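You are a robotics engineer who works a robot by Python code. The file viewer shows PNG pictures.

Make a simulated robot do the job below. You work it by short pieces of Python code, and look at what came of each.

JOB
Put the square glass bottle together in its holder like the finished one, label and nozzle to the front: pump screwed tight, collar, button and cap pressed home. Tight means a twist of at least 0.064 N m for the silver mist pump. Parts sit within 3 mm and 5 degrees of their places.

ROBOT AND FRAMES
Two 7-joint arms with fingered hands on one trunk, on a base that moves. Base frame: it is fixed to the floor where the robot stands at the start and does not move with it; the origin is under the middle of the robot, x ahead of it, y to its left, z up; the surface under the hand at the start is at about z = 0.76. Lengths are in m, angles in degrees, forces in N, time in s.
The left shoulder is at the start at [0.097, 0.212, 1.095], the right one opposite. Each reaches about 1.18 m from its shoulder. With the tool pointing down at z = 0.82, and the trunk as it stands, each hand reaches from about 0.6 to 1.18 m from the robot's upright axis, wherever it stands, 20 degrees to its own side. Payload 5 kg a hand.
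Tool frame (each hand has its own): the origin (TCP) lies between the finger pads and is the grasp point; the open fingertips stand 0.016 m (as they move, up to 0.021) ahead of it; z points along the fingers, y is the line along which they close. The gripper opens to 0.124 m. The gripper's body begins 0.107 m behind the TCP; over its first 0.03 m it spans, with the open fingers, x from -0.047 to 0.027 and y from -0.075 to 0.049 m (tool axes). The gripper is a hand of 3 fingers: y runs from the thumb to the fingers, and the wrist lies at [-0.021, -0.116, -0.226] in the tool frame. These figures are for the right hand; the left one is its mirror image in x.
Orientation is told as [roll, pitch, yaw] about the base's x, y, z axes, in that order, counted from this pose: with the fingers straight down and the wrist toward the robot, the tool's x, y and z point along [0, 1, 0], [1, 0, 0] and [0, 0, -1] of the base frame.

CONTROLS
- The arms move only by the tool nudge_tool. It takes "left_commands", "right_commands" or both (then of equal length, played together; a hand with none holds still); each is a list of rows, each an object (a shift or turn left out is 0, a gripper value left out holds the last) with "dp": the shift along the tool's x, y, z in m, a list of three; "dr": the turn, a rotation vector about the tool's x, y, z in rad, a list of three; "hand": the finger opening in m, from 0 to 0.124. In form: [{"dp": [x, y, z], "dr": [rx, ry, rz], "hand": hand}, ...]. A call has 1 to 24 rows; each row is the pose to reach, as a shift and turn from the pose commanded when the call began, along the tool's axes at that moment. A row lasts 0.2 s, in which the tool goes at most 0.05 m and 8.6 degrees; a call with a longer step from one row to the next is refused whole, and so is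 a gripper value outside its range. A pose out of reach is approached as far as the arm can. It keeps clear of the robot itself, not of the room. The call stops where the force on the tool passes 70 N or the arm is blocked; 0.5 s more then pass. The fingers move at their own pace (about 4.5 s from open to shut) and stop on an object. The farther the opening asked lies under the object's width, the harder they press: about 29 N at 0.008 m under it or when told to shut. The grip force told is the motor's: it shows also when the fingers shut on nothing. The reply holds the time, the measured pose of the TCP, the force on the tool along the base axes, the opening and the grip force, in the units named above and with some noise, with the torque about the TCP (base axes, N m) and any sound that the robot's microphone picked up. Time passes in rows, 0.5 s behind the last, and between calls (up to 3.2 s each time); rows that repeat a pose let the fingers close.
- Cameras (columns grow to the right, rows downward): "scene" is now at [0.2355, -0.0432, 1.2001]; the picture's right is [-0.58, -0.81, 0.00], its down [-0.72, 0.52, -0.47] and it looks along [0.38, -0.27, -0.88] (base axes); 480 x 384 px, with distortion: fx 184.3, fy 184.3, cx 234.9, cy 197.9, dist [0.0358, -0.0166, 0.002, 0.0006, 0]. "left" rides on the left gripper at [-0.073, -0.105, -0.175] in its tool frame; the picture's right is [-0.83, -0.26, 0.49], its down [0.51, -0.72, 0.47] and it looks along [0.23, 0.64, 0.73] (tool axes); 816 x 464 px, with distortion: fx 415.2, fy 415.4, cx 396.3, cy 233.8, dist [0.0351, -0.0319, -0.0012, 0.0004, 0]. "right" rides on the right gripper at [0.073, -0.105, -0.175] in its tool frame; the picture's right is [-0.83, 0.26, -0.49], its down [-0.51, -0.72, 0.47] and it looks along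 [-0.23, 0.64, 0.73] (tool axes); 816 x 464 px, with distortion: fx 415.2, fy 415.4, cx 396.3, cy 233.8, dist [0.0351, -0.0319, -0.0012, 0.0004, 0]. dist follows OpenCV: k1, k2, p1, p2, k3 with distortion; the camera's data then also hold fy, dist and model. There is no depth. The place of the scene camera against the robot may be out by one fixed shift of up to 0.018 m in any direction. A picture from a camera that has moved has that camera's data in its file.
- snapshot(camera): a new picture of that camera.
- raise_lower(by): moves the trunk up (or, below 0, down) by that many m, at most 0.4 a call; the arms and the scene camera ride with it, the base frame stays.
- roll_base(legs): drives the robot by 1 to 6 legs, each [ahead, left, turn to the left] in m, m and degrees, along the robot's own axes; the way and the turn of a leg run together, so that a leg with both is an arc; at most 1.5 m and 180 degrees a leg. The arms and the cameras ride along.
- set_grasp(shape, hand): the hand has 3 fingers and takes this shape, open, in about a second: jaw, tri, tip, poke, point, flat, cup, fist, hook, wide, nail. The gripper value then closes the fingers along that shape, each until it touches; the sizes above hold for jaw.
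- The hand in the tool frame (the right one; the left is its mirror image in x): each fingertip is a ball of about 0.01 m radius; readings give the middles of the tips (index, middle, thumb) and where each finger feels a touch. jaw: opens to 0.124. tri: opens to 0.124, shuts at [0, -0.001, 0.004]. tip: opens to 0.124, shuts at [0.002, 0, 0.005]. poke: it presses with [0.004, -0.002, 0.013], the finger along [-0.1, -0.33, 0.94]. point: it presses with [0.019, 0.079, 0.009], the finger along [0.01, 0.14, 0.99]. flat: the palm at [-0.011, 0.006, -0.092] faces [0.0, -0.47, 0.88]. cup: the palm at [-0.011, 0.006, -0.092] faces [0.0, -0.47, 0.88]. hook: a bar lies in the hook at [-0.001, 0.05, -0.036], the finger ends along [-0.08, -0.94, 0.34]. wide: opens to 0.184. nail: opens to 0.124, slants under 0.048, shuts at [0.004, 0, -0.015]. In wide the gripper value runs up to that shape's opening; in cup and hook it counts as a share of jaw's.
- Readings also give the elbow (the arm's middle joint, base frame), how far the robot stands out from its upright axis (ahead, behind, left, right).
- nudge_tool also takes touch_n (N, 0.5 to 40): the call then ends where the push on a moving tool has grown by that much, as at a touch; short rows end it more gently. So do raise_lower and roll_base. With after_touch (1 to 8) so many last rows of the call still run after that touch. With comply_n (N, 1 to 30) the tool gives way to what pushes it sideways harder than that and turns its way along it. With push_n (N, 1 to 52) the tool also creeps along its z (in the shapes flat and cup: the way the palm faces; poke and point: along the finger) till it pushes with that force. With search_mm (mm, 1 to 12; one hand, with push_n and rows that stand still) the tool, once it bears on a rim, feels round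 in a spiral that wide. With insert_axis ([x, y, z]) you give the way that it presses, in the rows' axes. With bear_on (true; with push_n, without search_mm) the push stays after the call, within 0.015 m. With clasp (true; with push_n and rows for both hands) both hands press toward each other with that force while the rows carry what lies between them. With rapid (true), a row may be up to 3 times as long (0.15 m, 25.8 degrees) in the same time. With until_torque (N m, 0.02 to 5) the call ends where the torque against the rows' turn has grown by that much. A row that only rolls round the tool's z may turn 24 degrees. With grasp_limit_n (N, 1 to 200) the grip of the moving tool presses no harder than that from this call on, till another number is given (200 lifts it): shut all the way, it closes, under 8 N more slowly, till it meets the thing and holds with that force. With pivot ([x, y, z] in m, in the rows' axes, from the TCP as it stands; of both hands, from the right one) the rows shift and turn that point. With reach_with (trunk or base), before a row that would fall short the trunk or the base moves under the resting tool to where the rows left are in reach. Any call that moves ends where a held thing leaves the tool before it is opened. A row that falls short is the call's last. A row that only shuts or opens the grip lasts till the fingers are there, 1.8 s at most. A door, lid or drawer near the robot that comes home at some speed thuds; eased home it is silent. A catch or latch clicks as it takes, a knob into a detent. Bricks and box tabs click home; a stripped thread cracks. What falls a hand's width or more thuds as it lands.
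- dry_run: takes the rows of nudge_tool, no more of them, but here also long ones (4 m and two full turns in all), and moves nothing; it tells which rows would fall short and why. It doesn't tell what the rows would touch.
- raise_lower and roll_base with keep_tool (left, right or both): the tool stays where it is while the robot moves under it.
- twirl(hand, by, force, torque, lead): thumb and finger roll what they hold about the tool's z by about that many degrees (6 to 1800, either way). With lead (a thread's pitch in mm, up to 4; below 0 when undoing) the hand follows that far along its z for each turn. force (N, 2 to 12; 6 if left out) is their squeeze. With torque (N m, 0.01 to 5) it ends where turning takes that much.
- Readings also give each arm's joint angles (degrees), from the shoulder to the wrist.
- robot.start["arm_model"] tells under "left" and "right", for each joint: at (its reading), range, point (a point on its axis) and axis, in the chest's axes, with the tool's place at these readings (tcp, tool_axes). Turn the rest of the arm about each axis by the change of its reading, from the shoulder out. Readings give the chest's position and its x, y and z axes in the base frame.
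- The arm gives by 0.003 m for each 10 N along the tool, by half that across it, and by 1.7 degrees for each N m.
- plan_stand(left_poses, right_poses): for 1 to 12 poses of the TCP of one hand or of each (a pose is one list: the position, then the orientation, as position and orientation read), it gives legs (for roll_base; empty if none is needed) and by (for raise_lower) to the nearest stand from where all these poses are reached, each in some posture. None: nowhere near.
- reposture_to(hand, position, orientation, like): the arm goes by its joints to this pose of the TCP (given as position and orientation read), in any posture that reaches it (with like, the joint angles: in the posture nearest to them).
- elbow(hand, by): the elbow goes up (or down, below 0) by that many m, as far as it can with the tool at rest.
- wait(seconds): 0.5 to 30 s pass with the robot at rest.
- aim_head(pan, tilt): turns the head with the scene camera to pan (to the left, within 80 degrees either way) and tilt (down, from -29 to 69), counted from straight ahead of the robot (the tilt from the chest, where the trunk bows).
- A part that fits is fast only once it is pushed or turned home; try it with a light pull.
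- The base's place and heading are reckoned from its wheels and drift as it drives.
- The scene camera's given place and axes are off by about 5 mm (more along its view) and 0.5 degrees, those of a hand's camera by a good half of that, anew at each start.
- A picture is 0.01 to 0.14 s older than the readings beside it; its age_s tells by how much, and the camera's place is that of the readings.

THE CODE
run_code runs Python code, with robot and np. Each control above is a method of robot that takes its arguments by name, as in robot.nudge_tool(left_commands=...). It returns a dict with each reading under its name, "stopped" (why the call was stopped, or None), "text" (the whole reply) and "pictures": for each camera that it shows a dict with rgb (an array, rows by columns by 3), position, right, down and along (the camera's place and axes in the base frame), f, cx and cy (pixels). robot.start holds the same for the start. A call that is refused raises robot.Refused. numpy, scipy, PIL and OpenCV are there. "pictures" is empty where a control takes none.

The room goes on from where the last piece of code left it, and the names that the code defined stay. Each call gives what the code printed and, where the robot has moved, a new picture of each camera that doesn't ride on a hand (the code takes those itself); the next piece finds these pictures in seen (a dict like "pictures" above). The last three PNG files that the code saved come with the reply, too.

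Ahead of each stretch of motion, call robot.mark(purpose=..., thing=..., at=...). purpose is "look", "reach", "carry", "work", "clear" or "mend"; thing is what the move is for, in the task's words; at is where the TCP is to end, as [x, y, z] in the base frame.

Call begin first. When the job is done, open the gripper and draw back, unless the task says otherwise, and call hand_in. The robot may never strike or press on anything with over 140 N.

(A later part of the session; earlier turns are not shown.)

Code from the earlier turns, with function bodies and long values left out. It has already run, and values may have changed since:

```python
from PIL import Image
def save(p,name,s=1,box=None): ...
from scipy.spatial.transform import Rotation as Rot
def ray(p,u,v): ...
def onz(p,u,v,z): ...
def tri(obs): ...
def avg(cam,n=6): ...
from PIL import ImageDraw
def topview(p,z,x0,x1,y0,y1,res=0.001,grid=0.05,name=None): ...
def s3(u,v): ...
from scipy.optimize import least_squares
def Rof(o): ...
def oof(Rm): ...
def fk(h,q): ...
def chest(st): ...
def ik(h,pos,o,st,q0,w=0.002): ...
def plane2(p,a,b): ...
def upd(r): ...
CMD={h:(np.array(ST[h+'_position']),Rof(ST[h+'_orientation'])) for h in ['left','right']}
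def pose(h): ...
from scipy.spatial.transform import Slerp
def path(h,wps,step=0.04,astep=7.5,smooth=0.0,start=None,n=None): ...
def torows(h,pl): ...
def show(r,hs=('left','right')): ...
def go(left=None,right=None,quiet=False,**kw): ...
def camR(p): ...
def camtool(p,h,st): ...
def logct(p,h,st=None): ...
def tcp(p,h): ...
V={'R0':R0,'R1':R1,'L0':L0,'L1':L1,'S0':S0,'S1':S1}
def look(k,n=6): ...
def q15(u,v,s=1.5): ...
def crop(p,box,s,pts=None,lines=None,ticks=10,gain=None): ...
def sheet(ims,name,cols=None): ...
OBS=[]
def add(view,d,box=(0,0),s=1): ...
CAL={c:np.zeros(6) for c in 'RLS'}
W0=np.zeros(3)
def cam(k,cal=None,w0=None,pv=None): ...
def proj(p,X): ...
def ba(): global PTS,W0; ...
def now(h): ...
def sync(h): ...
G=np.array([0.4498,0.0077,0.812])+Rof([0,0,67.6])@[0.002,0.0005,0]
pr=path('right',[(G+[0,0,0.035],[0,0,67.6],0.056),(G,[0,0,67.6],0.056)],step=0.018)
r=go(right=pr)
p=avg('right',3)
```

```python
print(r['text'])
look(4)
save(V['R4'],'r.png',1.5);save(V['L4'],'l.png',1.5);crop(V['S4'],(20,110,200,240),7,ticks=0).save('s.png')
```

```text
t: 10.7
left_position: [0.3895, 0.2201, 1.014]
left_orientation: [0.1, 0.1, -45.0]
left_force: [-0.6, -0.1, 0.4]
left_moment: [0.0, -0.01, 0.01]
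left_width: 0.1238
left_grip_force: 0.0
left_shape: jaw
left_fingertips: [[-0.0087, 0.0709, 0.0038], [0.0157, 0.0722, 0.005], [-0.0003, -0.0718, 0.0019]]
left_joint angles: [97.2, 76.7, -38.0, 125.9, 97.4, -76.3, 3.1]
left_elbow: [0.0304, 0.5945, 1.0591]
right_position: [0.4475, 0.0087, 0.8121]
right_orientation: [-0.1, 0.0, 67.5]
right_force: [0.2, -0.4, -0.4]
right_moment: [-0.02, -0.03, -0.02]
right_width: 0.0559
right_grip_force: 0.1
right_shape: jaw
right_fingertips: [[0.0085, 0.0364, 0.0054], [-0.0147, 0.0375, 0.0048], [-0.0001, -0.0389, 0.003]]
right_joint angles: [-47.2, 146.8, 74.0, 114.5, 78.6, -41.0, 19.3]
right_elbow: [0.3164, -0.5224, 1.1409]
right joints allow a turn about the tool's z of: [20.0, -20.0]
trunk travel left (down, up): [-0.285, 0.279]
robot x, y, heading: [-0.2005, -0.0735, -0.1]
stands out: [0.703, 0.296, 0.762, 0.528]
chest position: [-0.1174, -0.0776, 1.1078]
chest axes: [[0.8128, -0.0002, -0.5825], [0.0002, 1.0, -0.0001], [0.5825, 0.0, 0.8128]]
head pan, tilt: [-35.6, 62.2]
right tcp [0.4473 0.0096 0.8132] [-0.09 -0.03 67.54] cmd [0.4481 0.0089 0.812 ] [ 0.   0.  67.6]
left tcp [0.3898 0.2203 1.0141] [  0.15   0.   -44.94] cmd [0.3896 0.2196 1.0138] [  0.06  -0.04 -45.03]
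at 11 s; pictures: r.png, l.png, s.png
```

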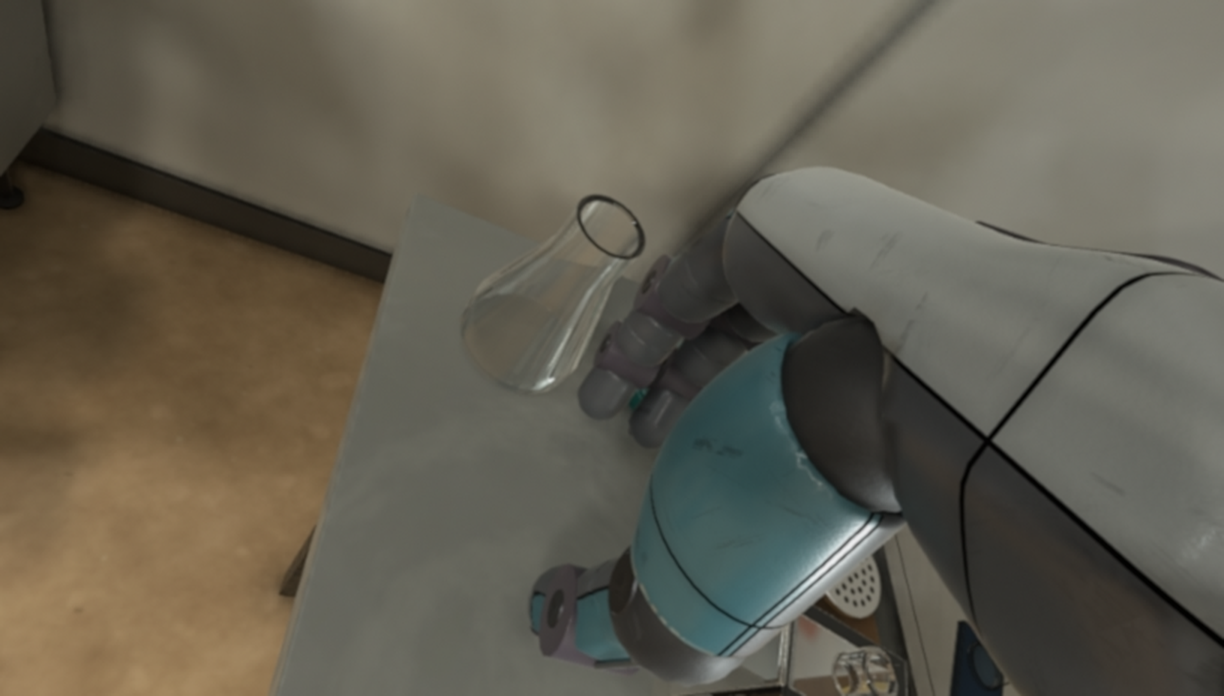

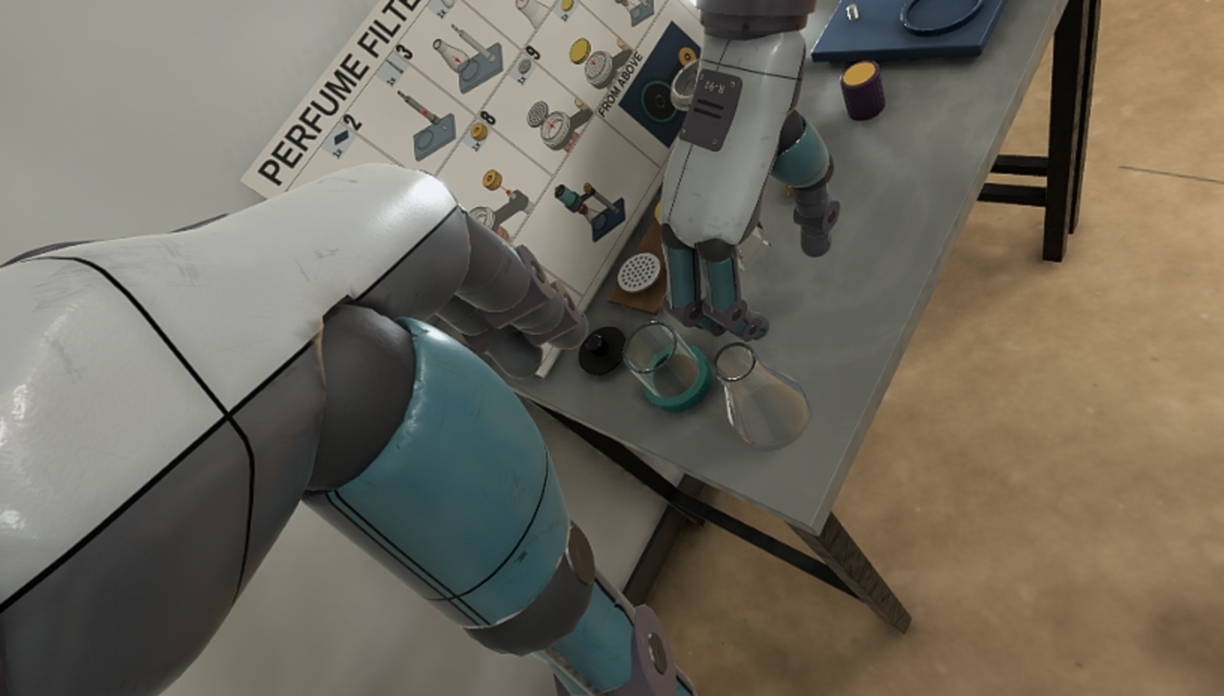

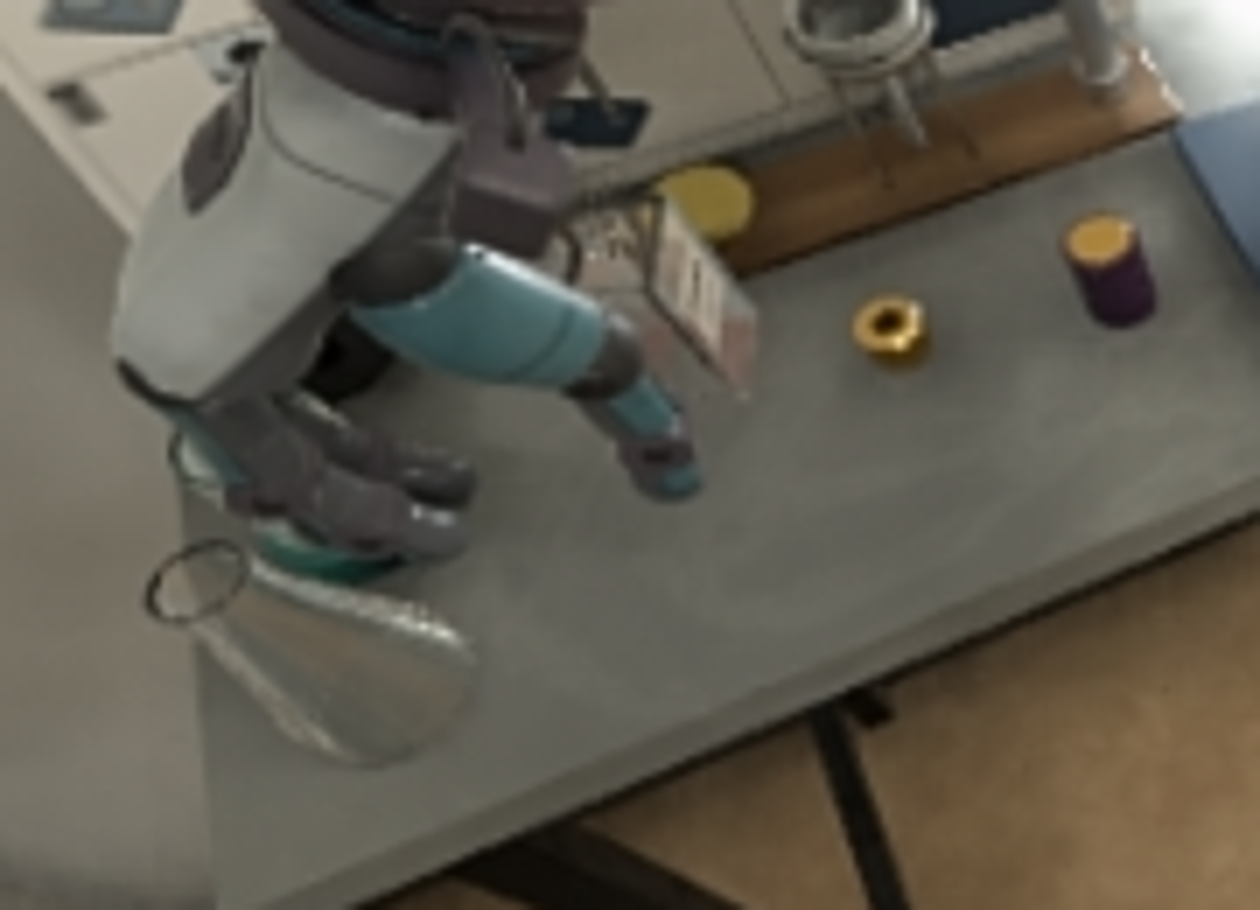

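```python
crop(V['R4'],(470,385,630,464),8).save('a.png');crop(V['S4'],(90,125,140,175),20,ticks=5).save('b.png');crop(V['L4'],(480,120,560,200),10).save('c.png')
c=cam('R4')
for uv in [(792,603),(905,655),(785,692)]: print(onz(c,*q15(*uv),0.830))
print(onz(c,*q15(868,675),0.842))
```

```text
[ 0.507  -0.0289  0.83  ]
[ 0.5559 -0.0454  0.83  ]
[ 0.4958 -0.0538  0.83  ]
[ 0.5194 -0.0512  0.842 ]
at 11 s; pictures: a.png, b.png, c.png
```

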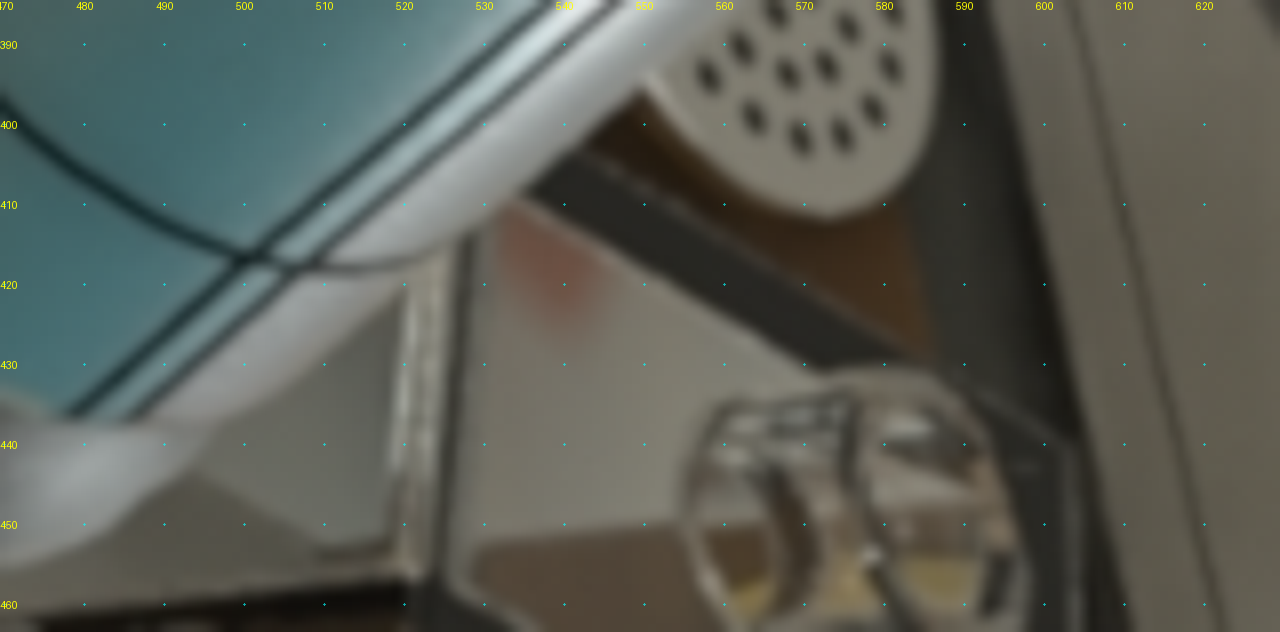

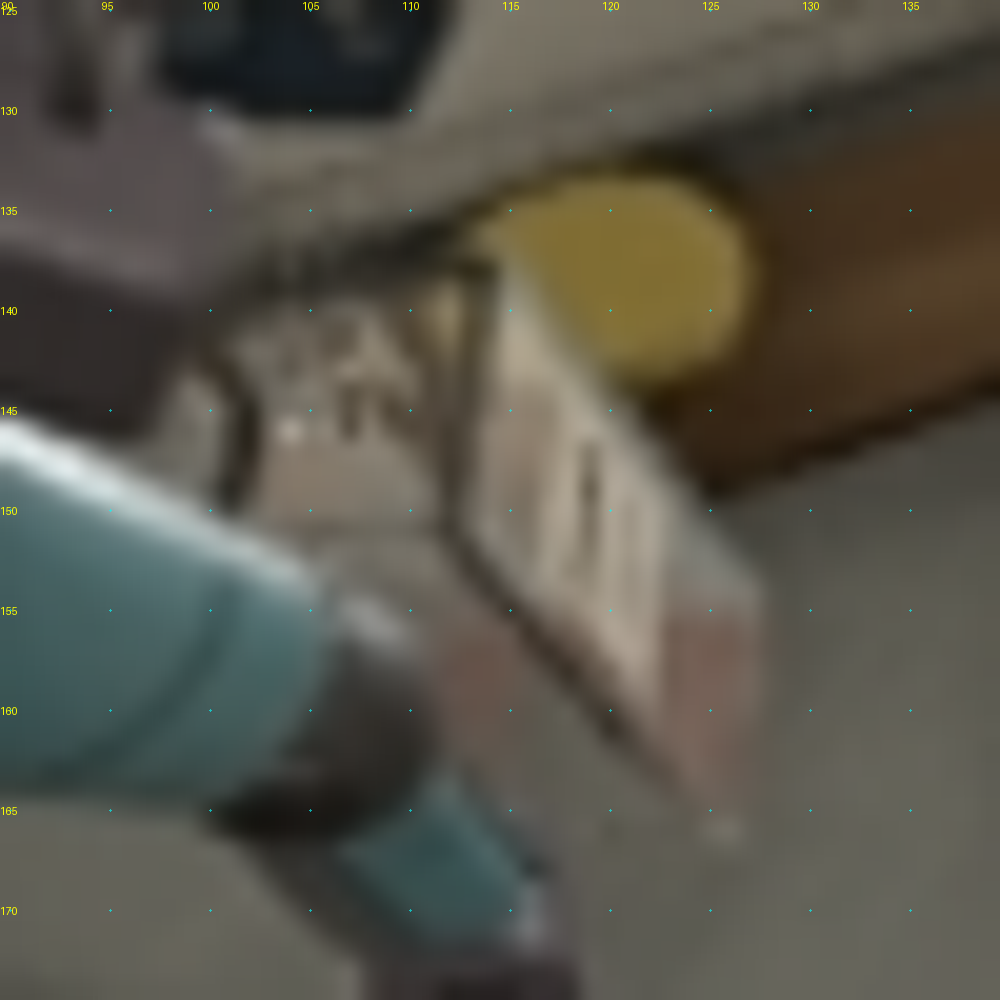

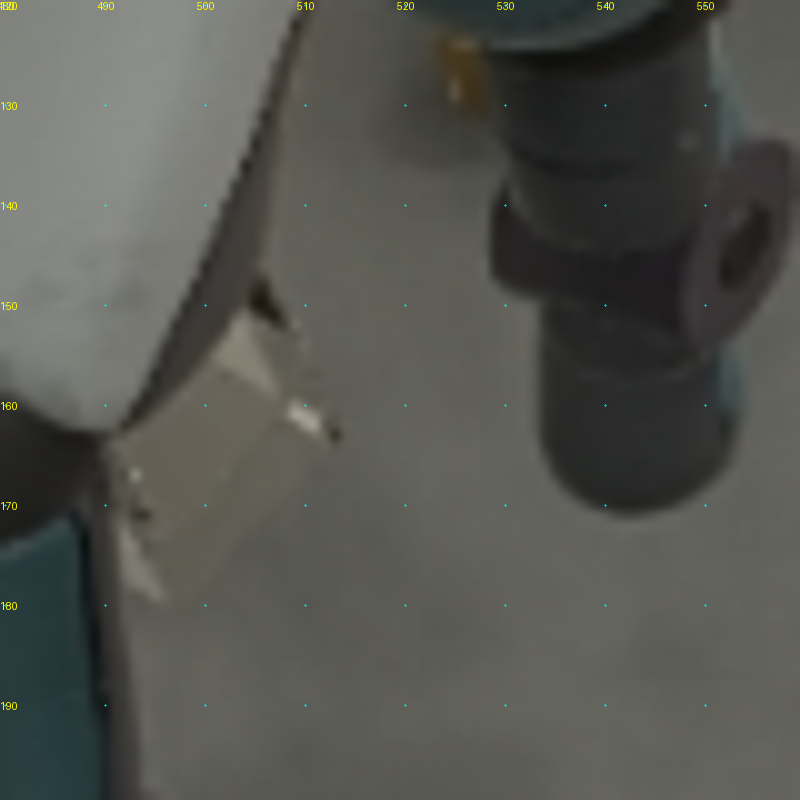

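```python
c=cam('R4');B=onz(c,604,438,.83);E=onz(c,543,401.5,.83);D=onz(c,519.5,459,.83)
print(B,E,D,(B+D)/2,np.degrees(np.arctan2(*(B-E)[[1,0]])),np.linalg.norm(B-D))
C=(B+D)/2
sync('right')
pr=path('right',[([0.45,0.006,0.876],[0,0,67.6],0.06),([C[0],C[1],0.876],[0,0,67.6],0.06)],step=0.027,smooth=0.8)
print([q[0] for q in pr]);print(robot.dry_run(right_commands=torows('right',pr))['text'])
robot.mark(purpose='mend',thing='square glass bottle (moved)',at=[C[0],C[1],0.812])
r=go(right=pr)
look(5)
save(V['R5'],'r.png',1.5);save(V['L5'],'l.png',1.5);crop(V['R5'],(265,280,410,415),9).save('a.png')
```

```text
[ 0.5562 -0.0461  0.83  ] [ 0.5175 -0.0286  0.83  ] [ 0.4939 -0.0529  0.83  ] [ 0.5251 -0.0495  0.83  ] -24.312655927191617 0.06271510834538711
[array([0.4484, 0.0081, 0.8392]), array([0.4509, 0.0057, 0.8634]), array([ 0.4628, -0.0035,  0.8752]), array([ 0.4832, -0.0185,  0.876 ]), array([ 0.5041, -0.034 ,  0.876 ]), array([ 0.5251, -0.0495,  0.876 ])]
every row is in reach
right fingertips at the last pose, as now bent (base frame): [[0.533, -0.011, 0.87], [0.554, -0.019, 0.87], [0.511, -0.084, 0.871]]
t 12.4 stopped: None
   right_position: [0.5268, -0.049, 0.8741]
   right_orientation: [0.1, -0.1, 67.6]
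   right_force: [0.8, 0.2, -0.6]
   right_moment: [0.0, 0.0, 0.0]
   right_width: 0.0591
   right_grip_force: 0.0
   right_shape: jaw
   right_fingertips: [[0.0087, 0.0394, 0.005], [-0.015, 0.0401, 0.0049], [0.0004, -0.0403, 0.0035]]
   right_joint angles: [-44.7, 142.7, 78.4, 105.1, 96.9, -45.4, -1.5]
   right_elbow: [0.2957, -0.5529, 1.1553]
   right joints allow a turn about the tool's z of: [50.0, -30.0]
   robot x, y, heading: [-0.2005, -0.0735, -0.1]
   chest position: [-0.1172, -0.0781, 1.1052]
right tcp [ 0.5285 -0.0486  0.876 ] [ 0.16 -0.12 67.67] cmd [ 0.5251 -0.0495  0.876 ] [ 0.   0.  67.6]
left tcp [0.39   0.22   1.0142] [  0.18   0.01 -44.95] cmd [0.3896 0.2196 1.0138] [  0.06  -0.04 -45.03]
at 12 s; pictures: scene, r.png, l.png, a.png
```

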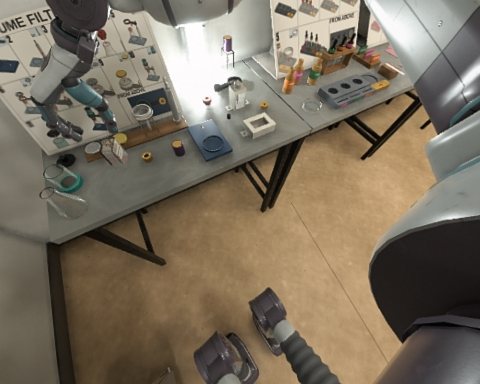

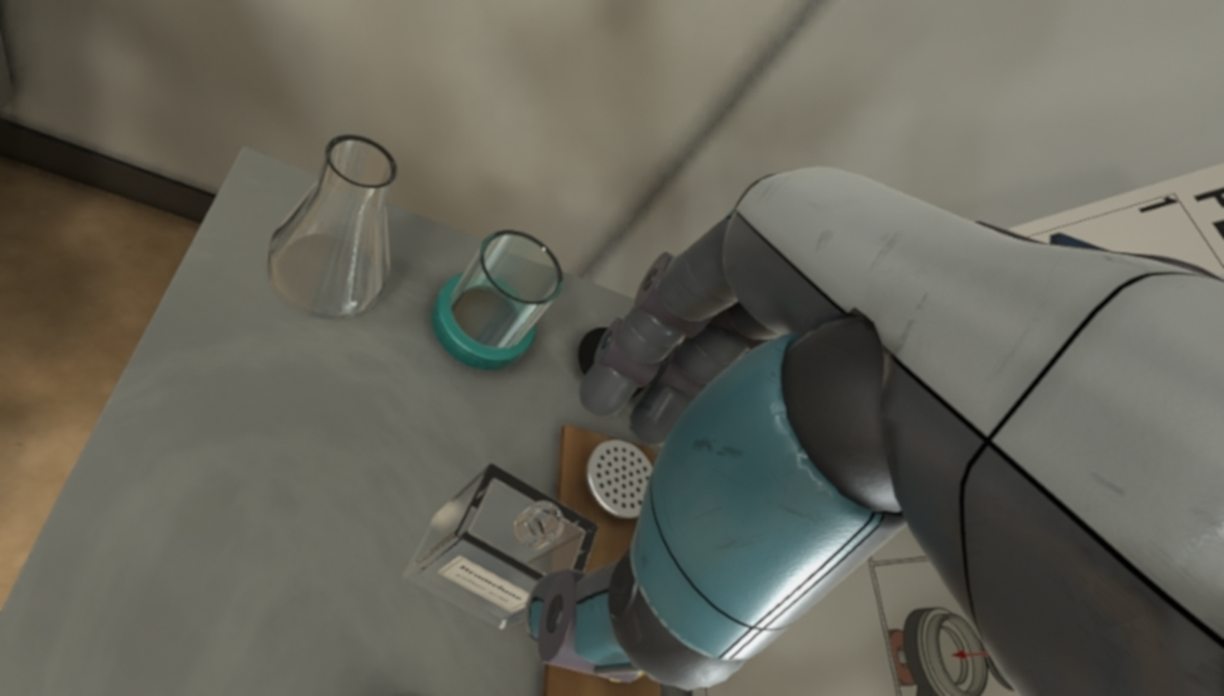

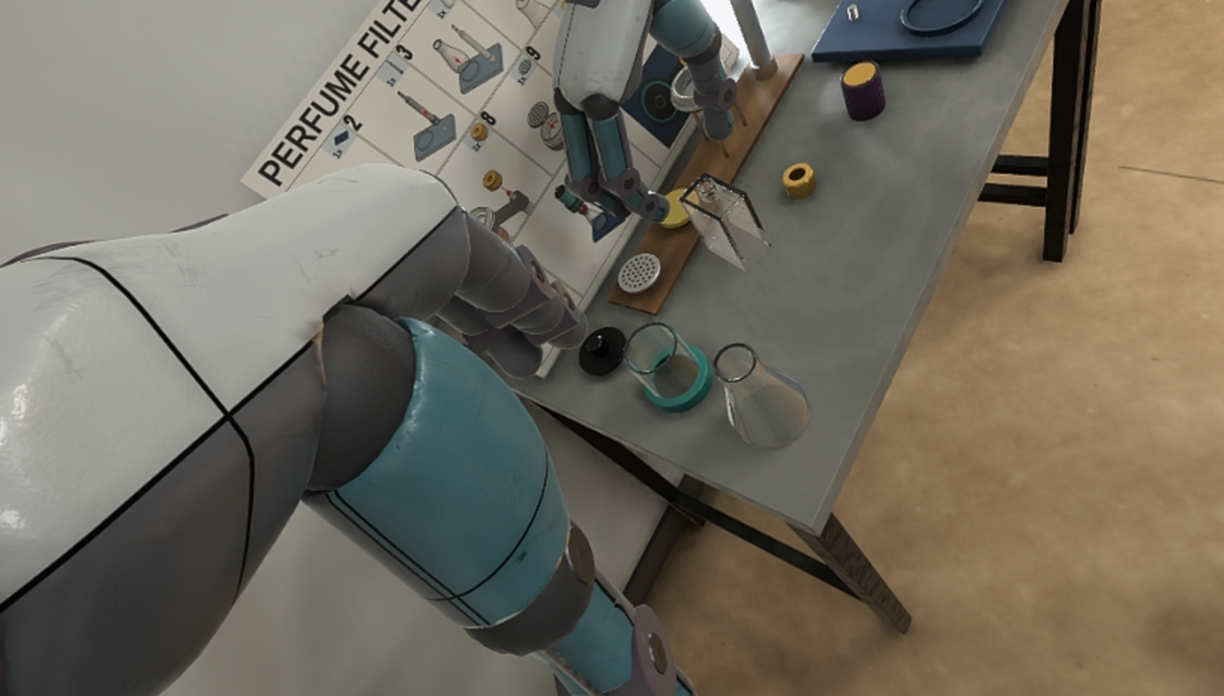

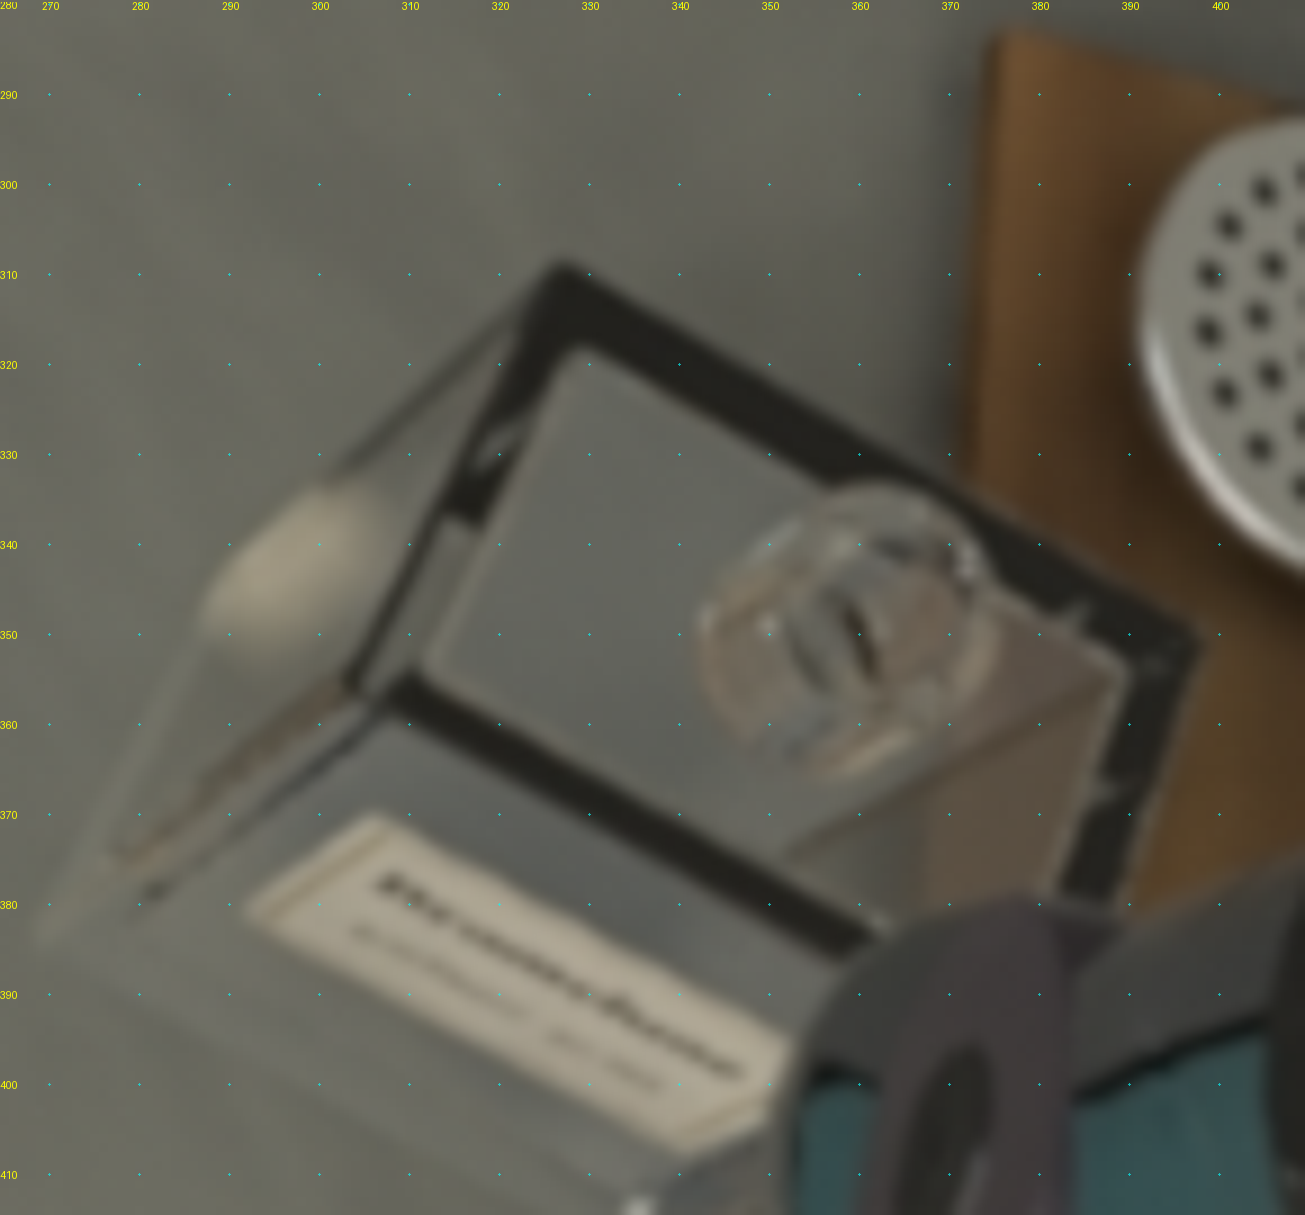

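```python
c=cam('R5');A=onz(c,326.8,307.8,.8305);B=onz(c,399.8,350.2,.8305);D=onz(c,301.3,355.7,.8305)
C=(B+D)/2;yw=np.degrees(np.arctan2(*(B-A)[[1,0]]))+90
print(A,B,D,C,yw,np.degrees(np.arctan2(*(A-D)[[1,0]])),np.linalg.norm(B-A),np.linalg.norm(A-D))
sync('right')
G=np.array([C[0],C[1],0.812])+Rof([0,0,yw])@[0.001,0.0005,0]
pr=path('right',[(G+[0,0,0.037],[0,0,yw],0.052),(G,[0,0,yw],0.052)],step=0.018)
print(len(pr),robot.dry_run(right_commands=torows('right',pr))['text'])
robot.mark(purpose='reach',thing='square glass bottle',at=G.tolist())
r=go(right=pr)
look(6)
save(V['R6'],'r.png',1.5)
```

```text
[ 0.5079 -0.0254  0.8305] [ 0.5556 -0.0471  0.8305] [ 0.4938 -0.0541  0.8305] [ 0.5247 -0.0506  0.8305] 65.5100233531533 63.81322539902588 0.05238720140435903 0.031989729275814505
4 every row is in reach
right fingertips at the last pose, as now bent (base frame): [[0.531, -0.011, 0.805], [0.552, -0.019, 0.805], [0.505, -0.086, 0.807]]
t 13.6 stopped: None
   right_position: [0.5219, -0.0504, 0.8113]
   right_orientation: [0.0, 0.0, 65.8]
   right_force: [-0.5, -0.1, 0.5]
   right_moment: [-0.01, -0.02, 0.0]
   right_width: 0.0509
   right_grip_force: 0.0
   right_shape: jaw
   right_fingertips: [[0.008, 0.0347, 0.0059], [-0.014, 0.0364, 0.0046], [-0.0007, -0.0358, 0.0039]]
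   right_joint angles: [-48.1, 142.7, 75.0, 106.1, 89.8, -40.8, 3.2]
   right_elbow: [0.2989, -0.5516, 1.131]
   right joints allow a turn about the tool's z of: [50.0, -30.0]
   robot x, y, heading: [-0.2004, -0.0735, -0.1]
   chest position: [-0.1172, -0.0779, 1.1053]
right tcp [ 0.5216 -0.0501  0.8121] [ 0.13 -0.01 65.76] cmd [ 0.524  -0.0497  0.812 ] [ 0.    0.   65.51]
left tcp [0.3899 0.2201 1.0142] [  0.15   0.03 -44.96] cmd [0.3896 0.2196 1.0138] [  0.06  -0.04 -45.03]
at 14 s; pictures: scene, r.png
```

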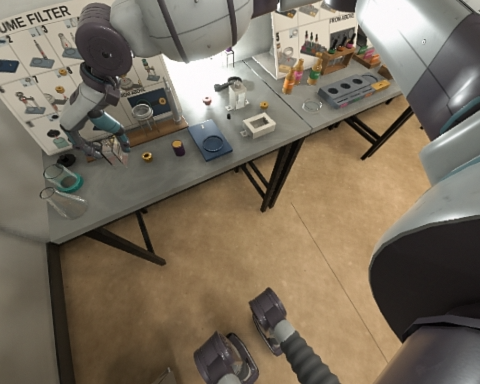

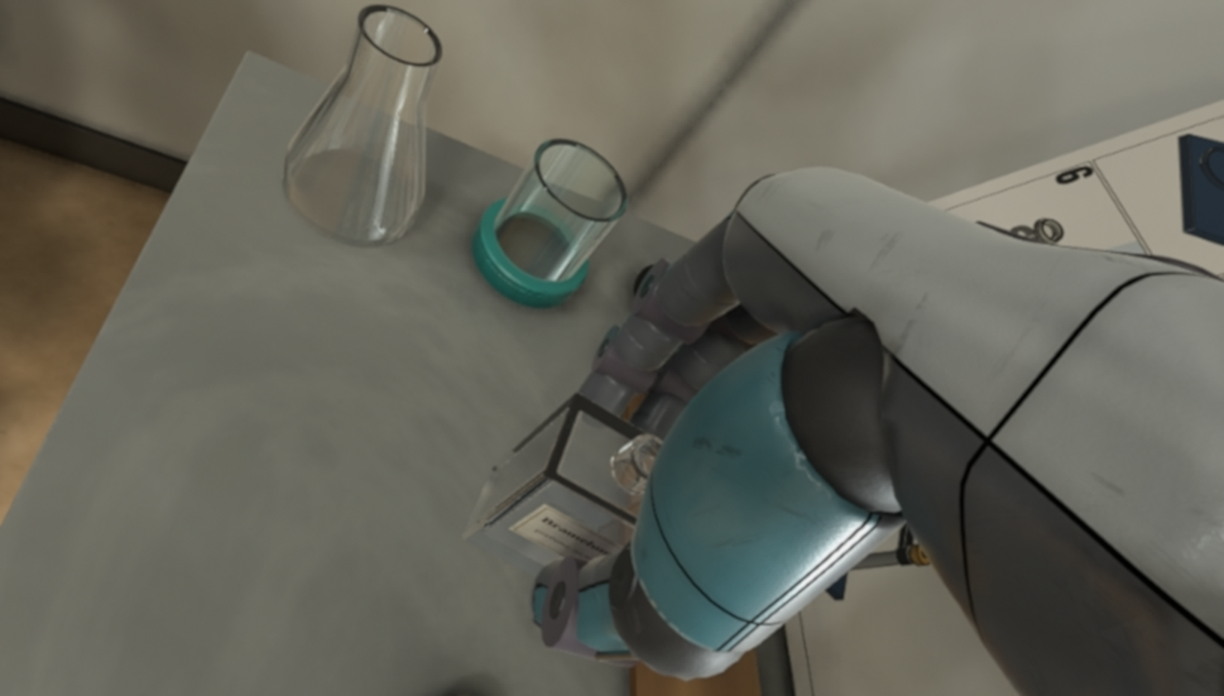

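```python
def hold(h,w,n=1): return [(CMD[h][0],CMD[h][1],w)]*n
sync('right')
r=go(right=hold('right',0.0),grasp_limit_n=14)
look(7)
sheet([crop(V['R6'],(295,240,455,400),5),crop(V['R7'],(295,240,455,400),5)],'a.png')
```

```text
t 15.5 stopped: None
   right_position: [0.5217, -0.0507, 0.811]
   right_orientation: [0.0, 0.0, 65.8]
   right_force: [0.8, -0.2, 0.5]
   right_mean force: [-0.28, -0.48, 0.54]
   right_moment: [0.02, 0.05, -0.03]
   right_width: 0.0255
   right_grip_force: 13.8
   right_shape: jaw
   right_fingertips: [[0.0088, 0.0206, 0.0046], [-0.0161, 0.0216, 0.005], [0.0, -0.0264, 0.0043]]
   right_touch: [[0.0089, 0.0138, 0.0046], [-0.016, 0.0148, 0.0053], [0.0003, -0.0175, 0.004]]
   right_joint angles: [-48.1, 142.7, 75.0, 106.1, 89.8, -40.8, 3.2]
   right_elbow: [0.3002, -0.5509, 1.1264]
   right joints allow a turn about the tool's z of: [50.0, -30.0]
   robot x, y, heading: [-0.2004, -0.0735, -0.1]
   chest position: [-0.1173, -0.0781, 1.1053]
right tcp [ 0.5216 -0.0504  0.8117] [ 0.11  0.   65.76] cmd [ 0.5216 -0.0501  0.8121] [ 0.13 -0.01 65.76]
left tcp [0.3899 0.2201 1.0141] [  0.15   0.04 -44.96] cmd [0.3896 0.2196 1.0138] [  0.06  -0.04 -45.03]
at 15 s; pictures: scene, a.png
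```

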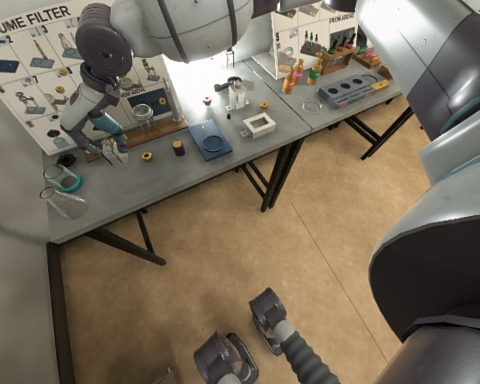

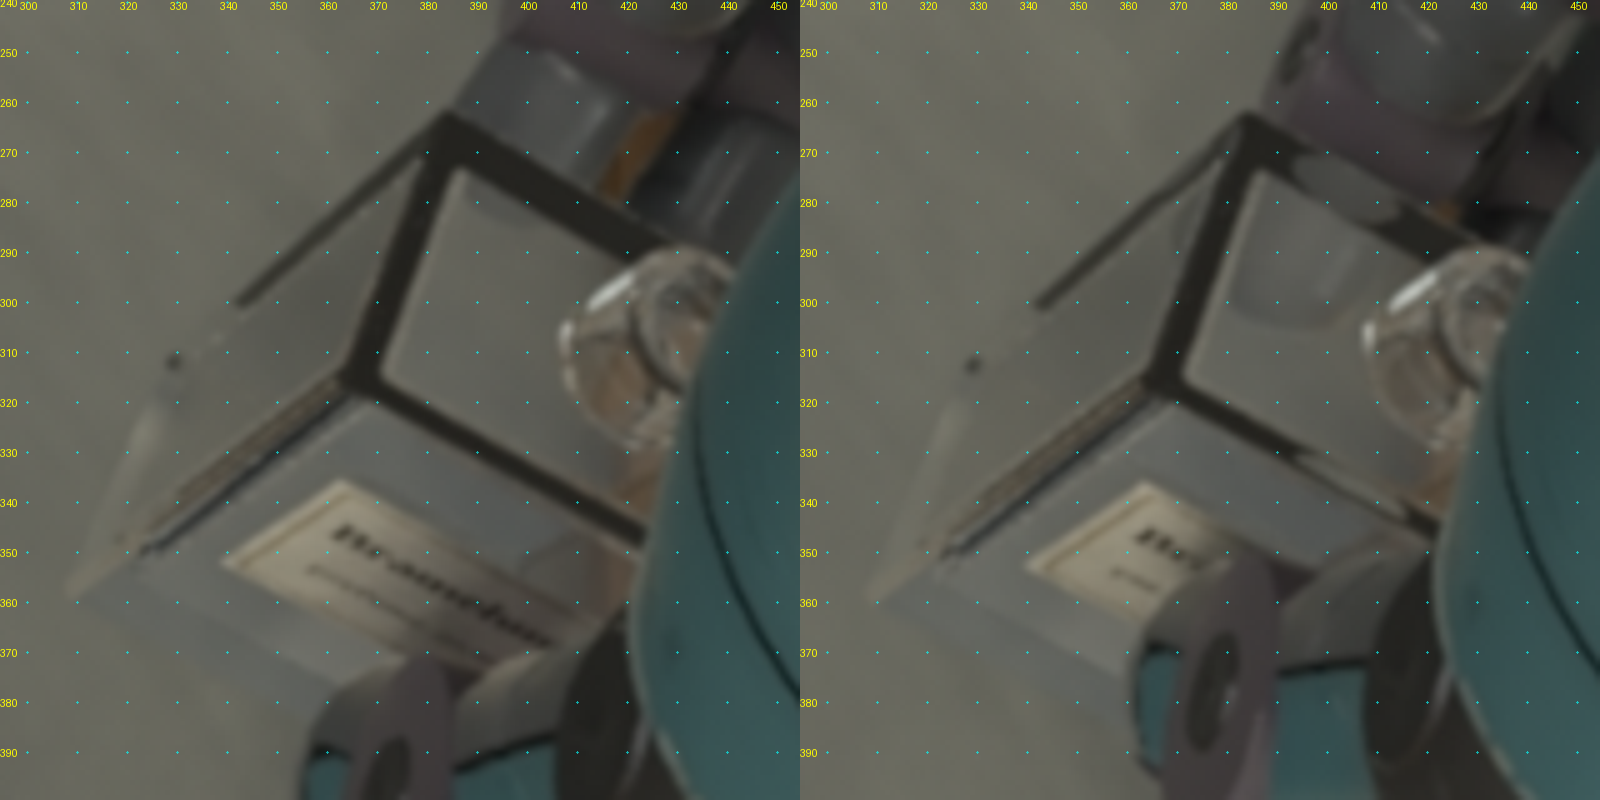

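```python
def path(h,wps,step=0.04,astep=7.5,smooth=0.0,start=None,n=None,ein=(0.45,),eout=(0.65,0.35,0.15)):
    p0,R0_=start if start else CMD[h]
    P=[np.array(p0)]+[np.array(w[0],float) for w in wps]
    Rs=[R0_]+[(Rof(w[1]) if np.ndim(w[1])==1 else w[1]) for w in wps]
    H=[w[2] if len(w)>2 else None for w in wps]
    c=[0]
    for i in range(len(wps)):
        c.append(c[-1]+max(np.linalg.norm(P[i+1]-P[i])/step,np.degrees(Rot.from_matrix(Rs[i+1]@Rs[i].T).magnitude())/astep,1e-3))
    c=np.array(c);sl=Slerp(c,Rot.from_matrix(Rs));P=np.array(P)
    m=max(0,int(np.ceil(c[-1]-sum(ein)-sum(eout)))) if n is None else n-len(ein)-len(eout)
    w=np.r_[ein,np.ones(m),eout]
    if len(w)==0: w=np.ones(1)
    f=lambda s: np.array([np.interp(s,c,P[:,k]) for k in range(3)])
    out=[]
    for s in np.cumsum(w)/w.sum()*c[-1]:
        s=min(s,c[-1]);ww=min(smooth,s,c[-1]-s)
        i=min(np.searchsorted(c,s-1e-9)-1,len(H)-1)
        out.append((f(np.linspace(s-ww,s+ww,9)).mean(1),sl(s).as_matrix(),H[i]))
    return out
HC=np.array([0.3961,-0.4682]);HY=-7.1
sync('right')
T=np.r_[HC,0.853]+Rof([0,0,HY])@[0.003,0.0012,0]
pr=path('right',[([0.519,-0.051,0.885],[0,0,65.7]),([0.445,-0.19,0.895],[0,0,40]),(T+[0,0.01,0.03],[0,0,HY+1]),(T,[0,0,HY+0.5])],step=0.036,smooth=0.9)
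print(len(pr),robot.dry_run(right_commands=torows('right',pr))['text'])
robot.mark(purpose='carry',thing='square glass bottle',at=[T[0],T[1],0.816])
r=go(right=pr)
look(8)
save(V['R8'],'r.png',1.5);crop(V['R8'],(215,240,455,464),6).save('a.png')
```

```text
18 every row is in reach
right fingertips at the last pose, as now bent (base frame): [[0.419, -0.458, 0.847], [0.416, -0.483, 0.847], [0.371, -0.461, 0.848]]
t 19.5 stopped: None
   right_position: [0.3962, -0.4644, 0.8509]
   right_orientation: [0.2, -0.1, -6.9]
   right_force: [0.1, -0.4, -1.4]
   right_moment: [-0.01, 0.0, -0.02]
   right_width: 0.0252
   right_grip_force: 13.4
   right_shape: jaw
   right_fingertips: [[0.0088, 0.0206, 0.0046], [-0.0161, 0.0216, 0.005], [0.0011, -0.0257, 0.0047]]
   right_touch: [[0.009, 0.0142, 0.0051], [-0.0163, 0.0137, 0.0051], [0.0012, -0.0176, 0.0042]]
   right_joint angles: [-34.9, 91.8, 67.5, 134.8, 56.4, -66.6, 60.8]
   right_elbow: [-0.0532, -0.7665, 1.0983]
   right joints allow a turn about the tool's z of: [110.0, -230.0]
   robot x, y, heading: [-0.2005, -0.0735, -0.1]
   chest position: [-0.1172, -0.0778, 1.1065]
right tcp [ 0.3954 -0.4638  0.852 ] [ 0.03 -0.08 -6.82] cmd [ 0.3977 -0.4654  0.853 ] [ 0.   0.  -6.6]
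left tcp [0.3901 0.22   1.0136] [  0.14   0.06 -44.97] cmd [0.3896 0.2196 1.0138] [  0.06  -0.04 -45.03]
at 20 s; pictures: scene, r.png, a.png
```

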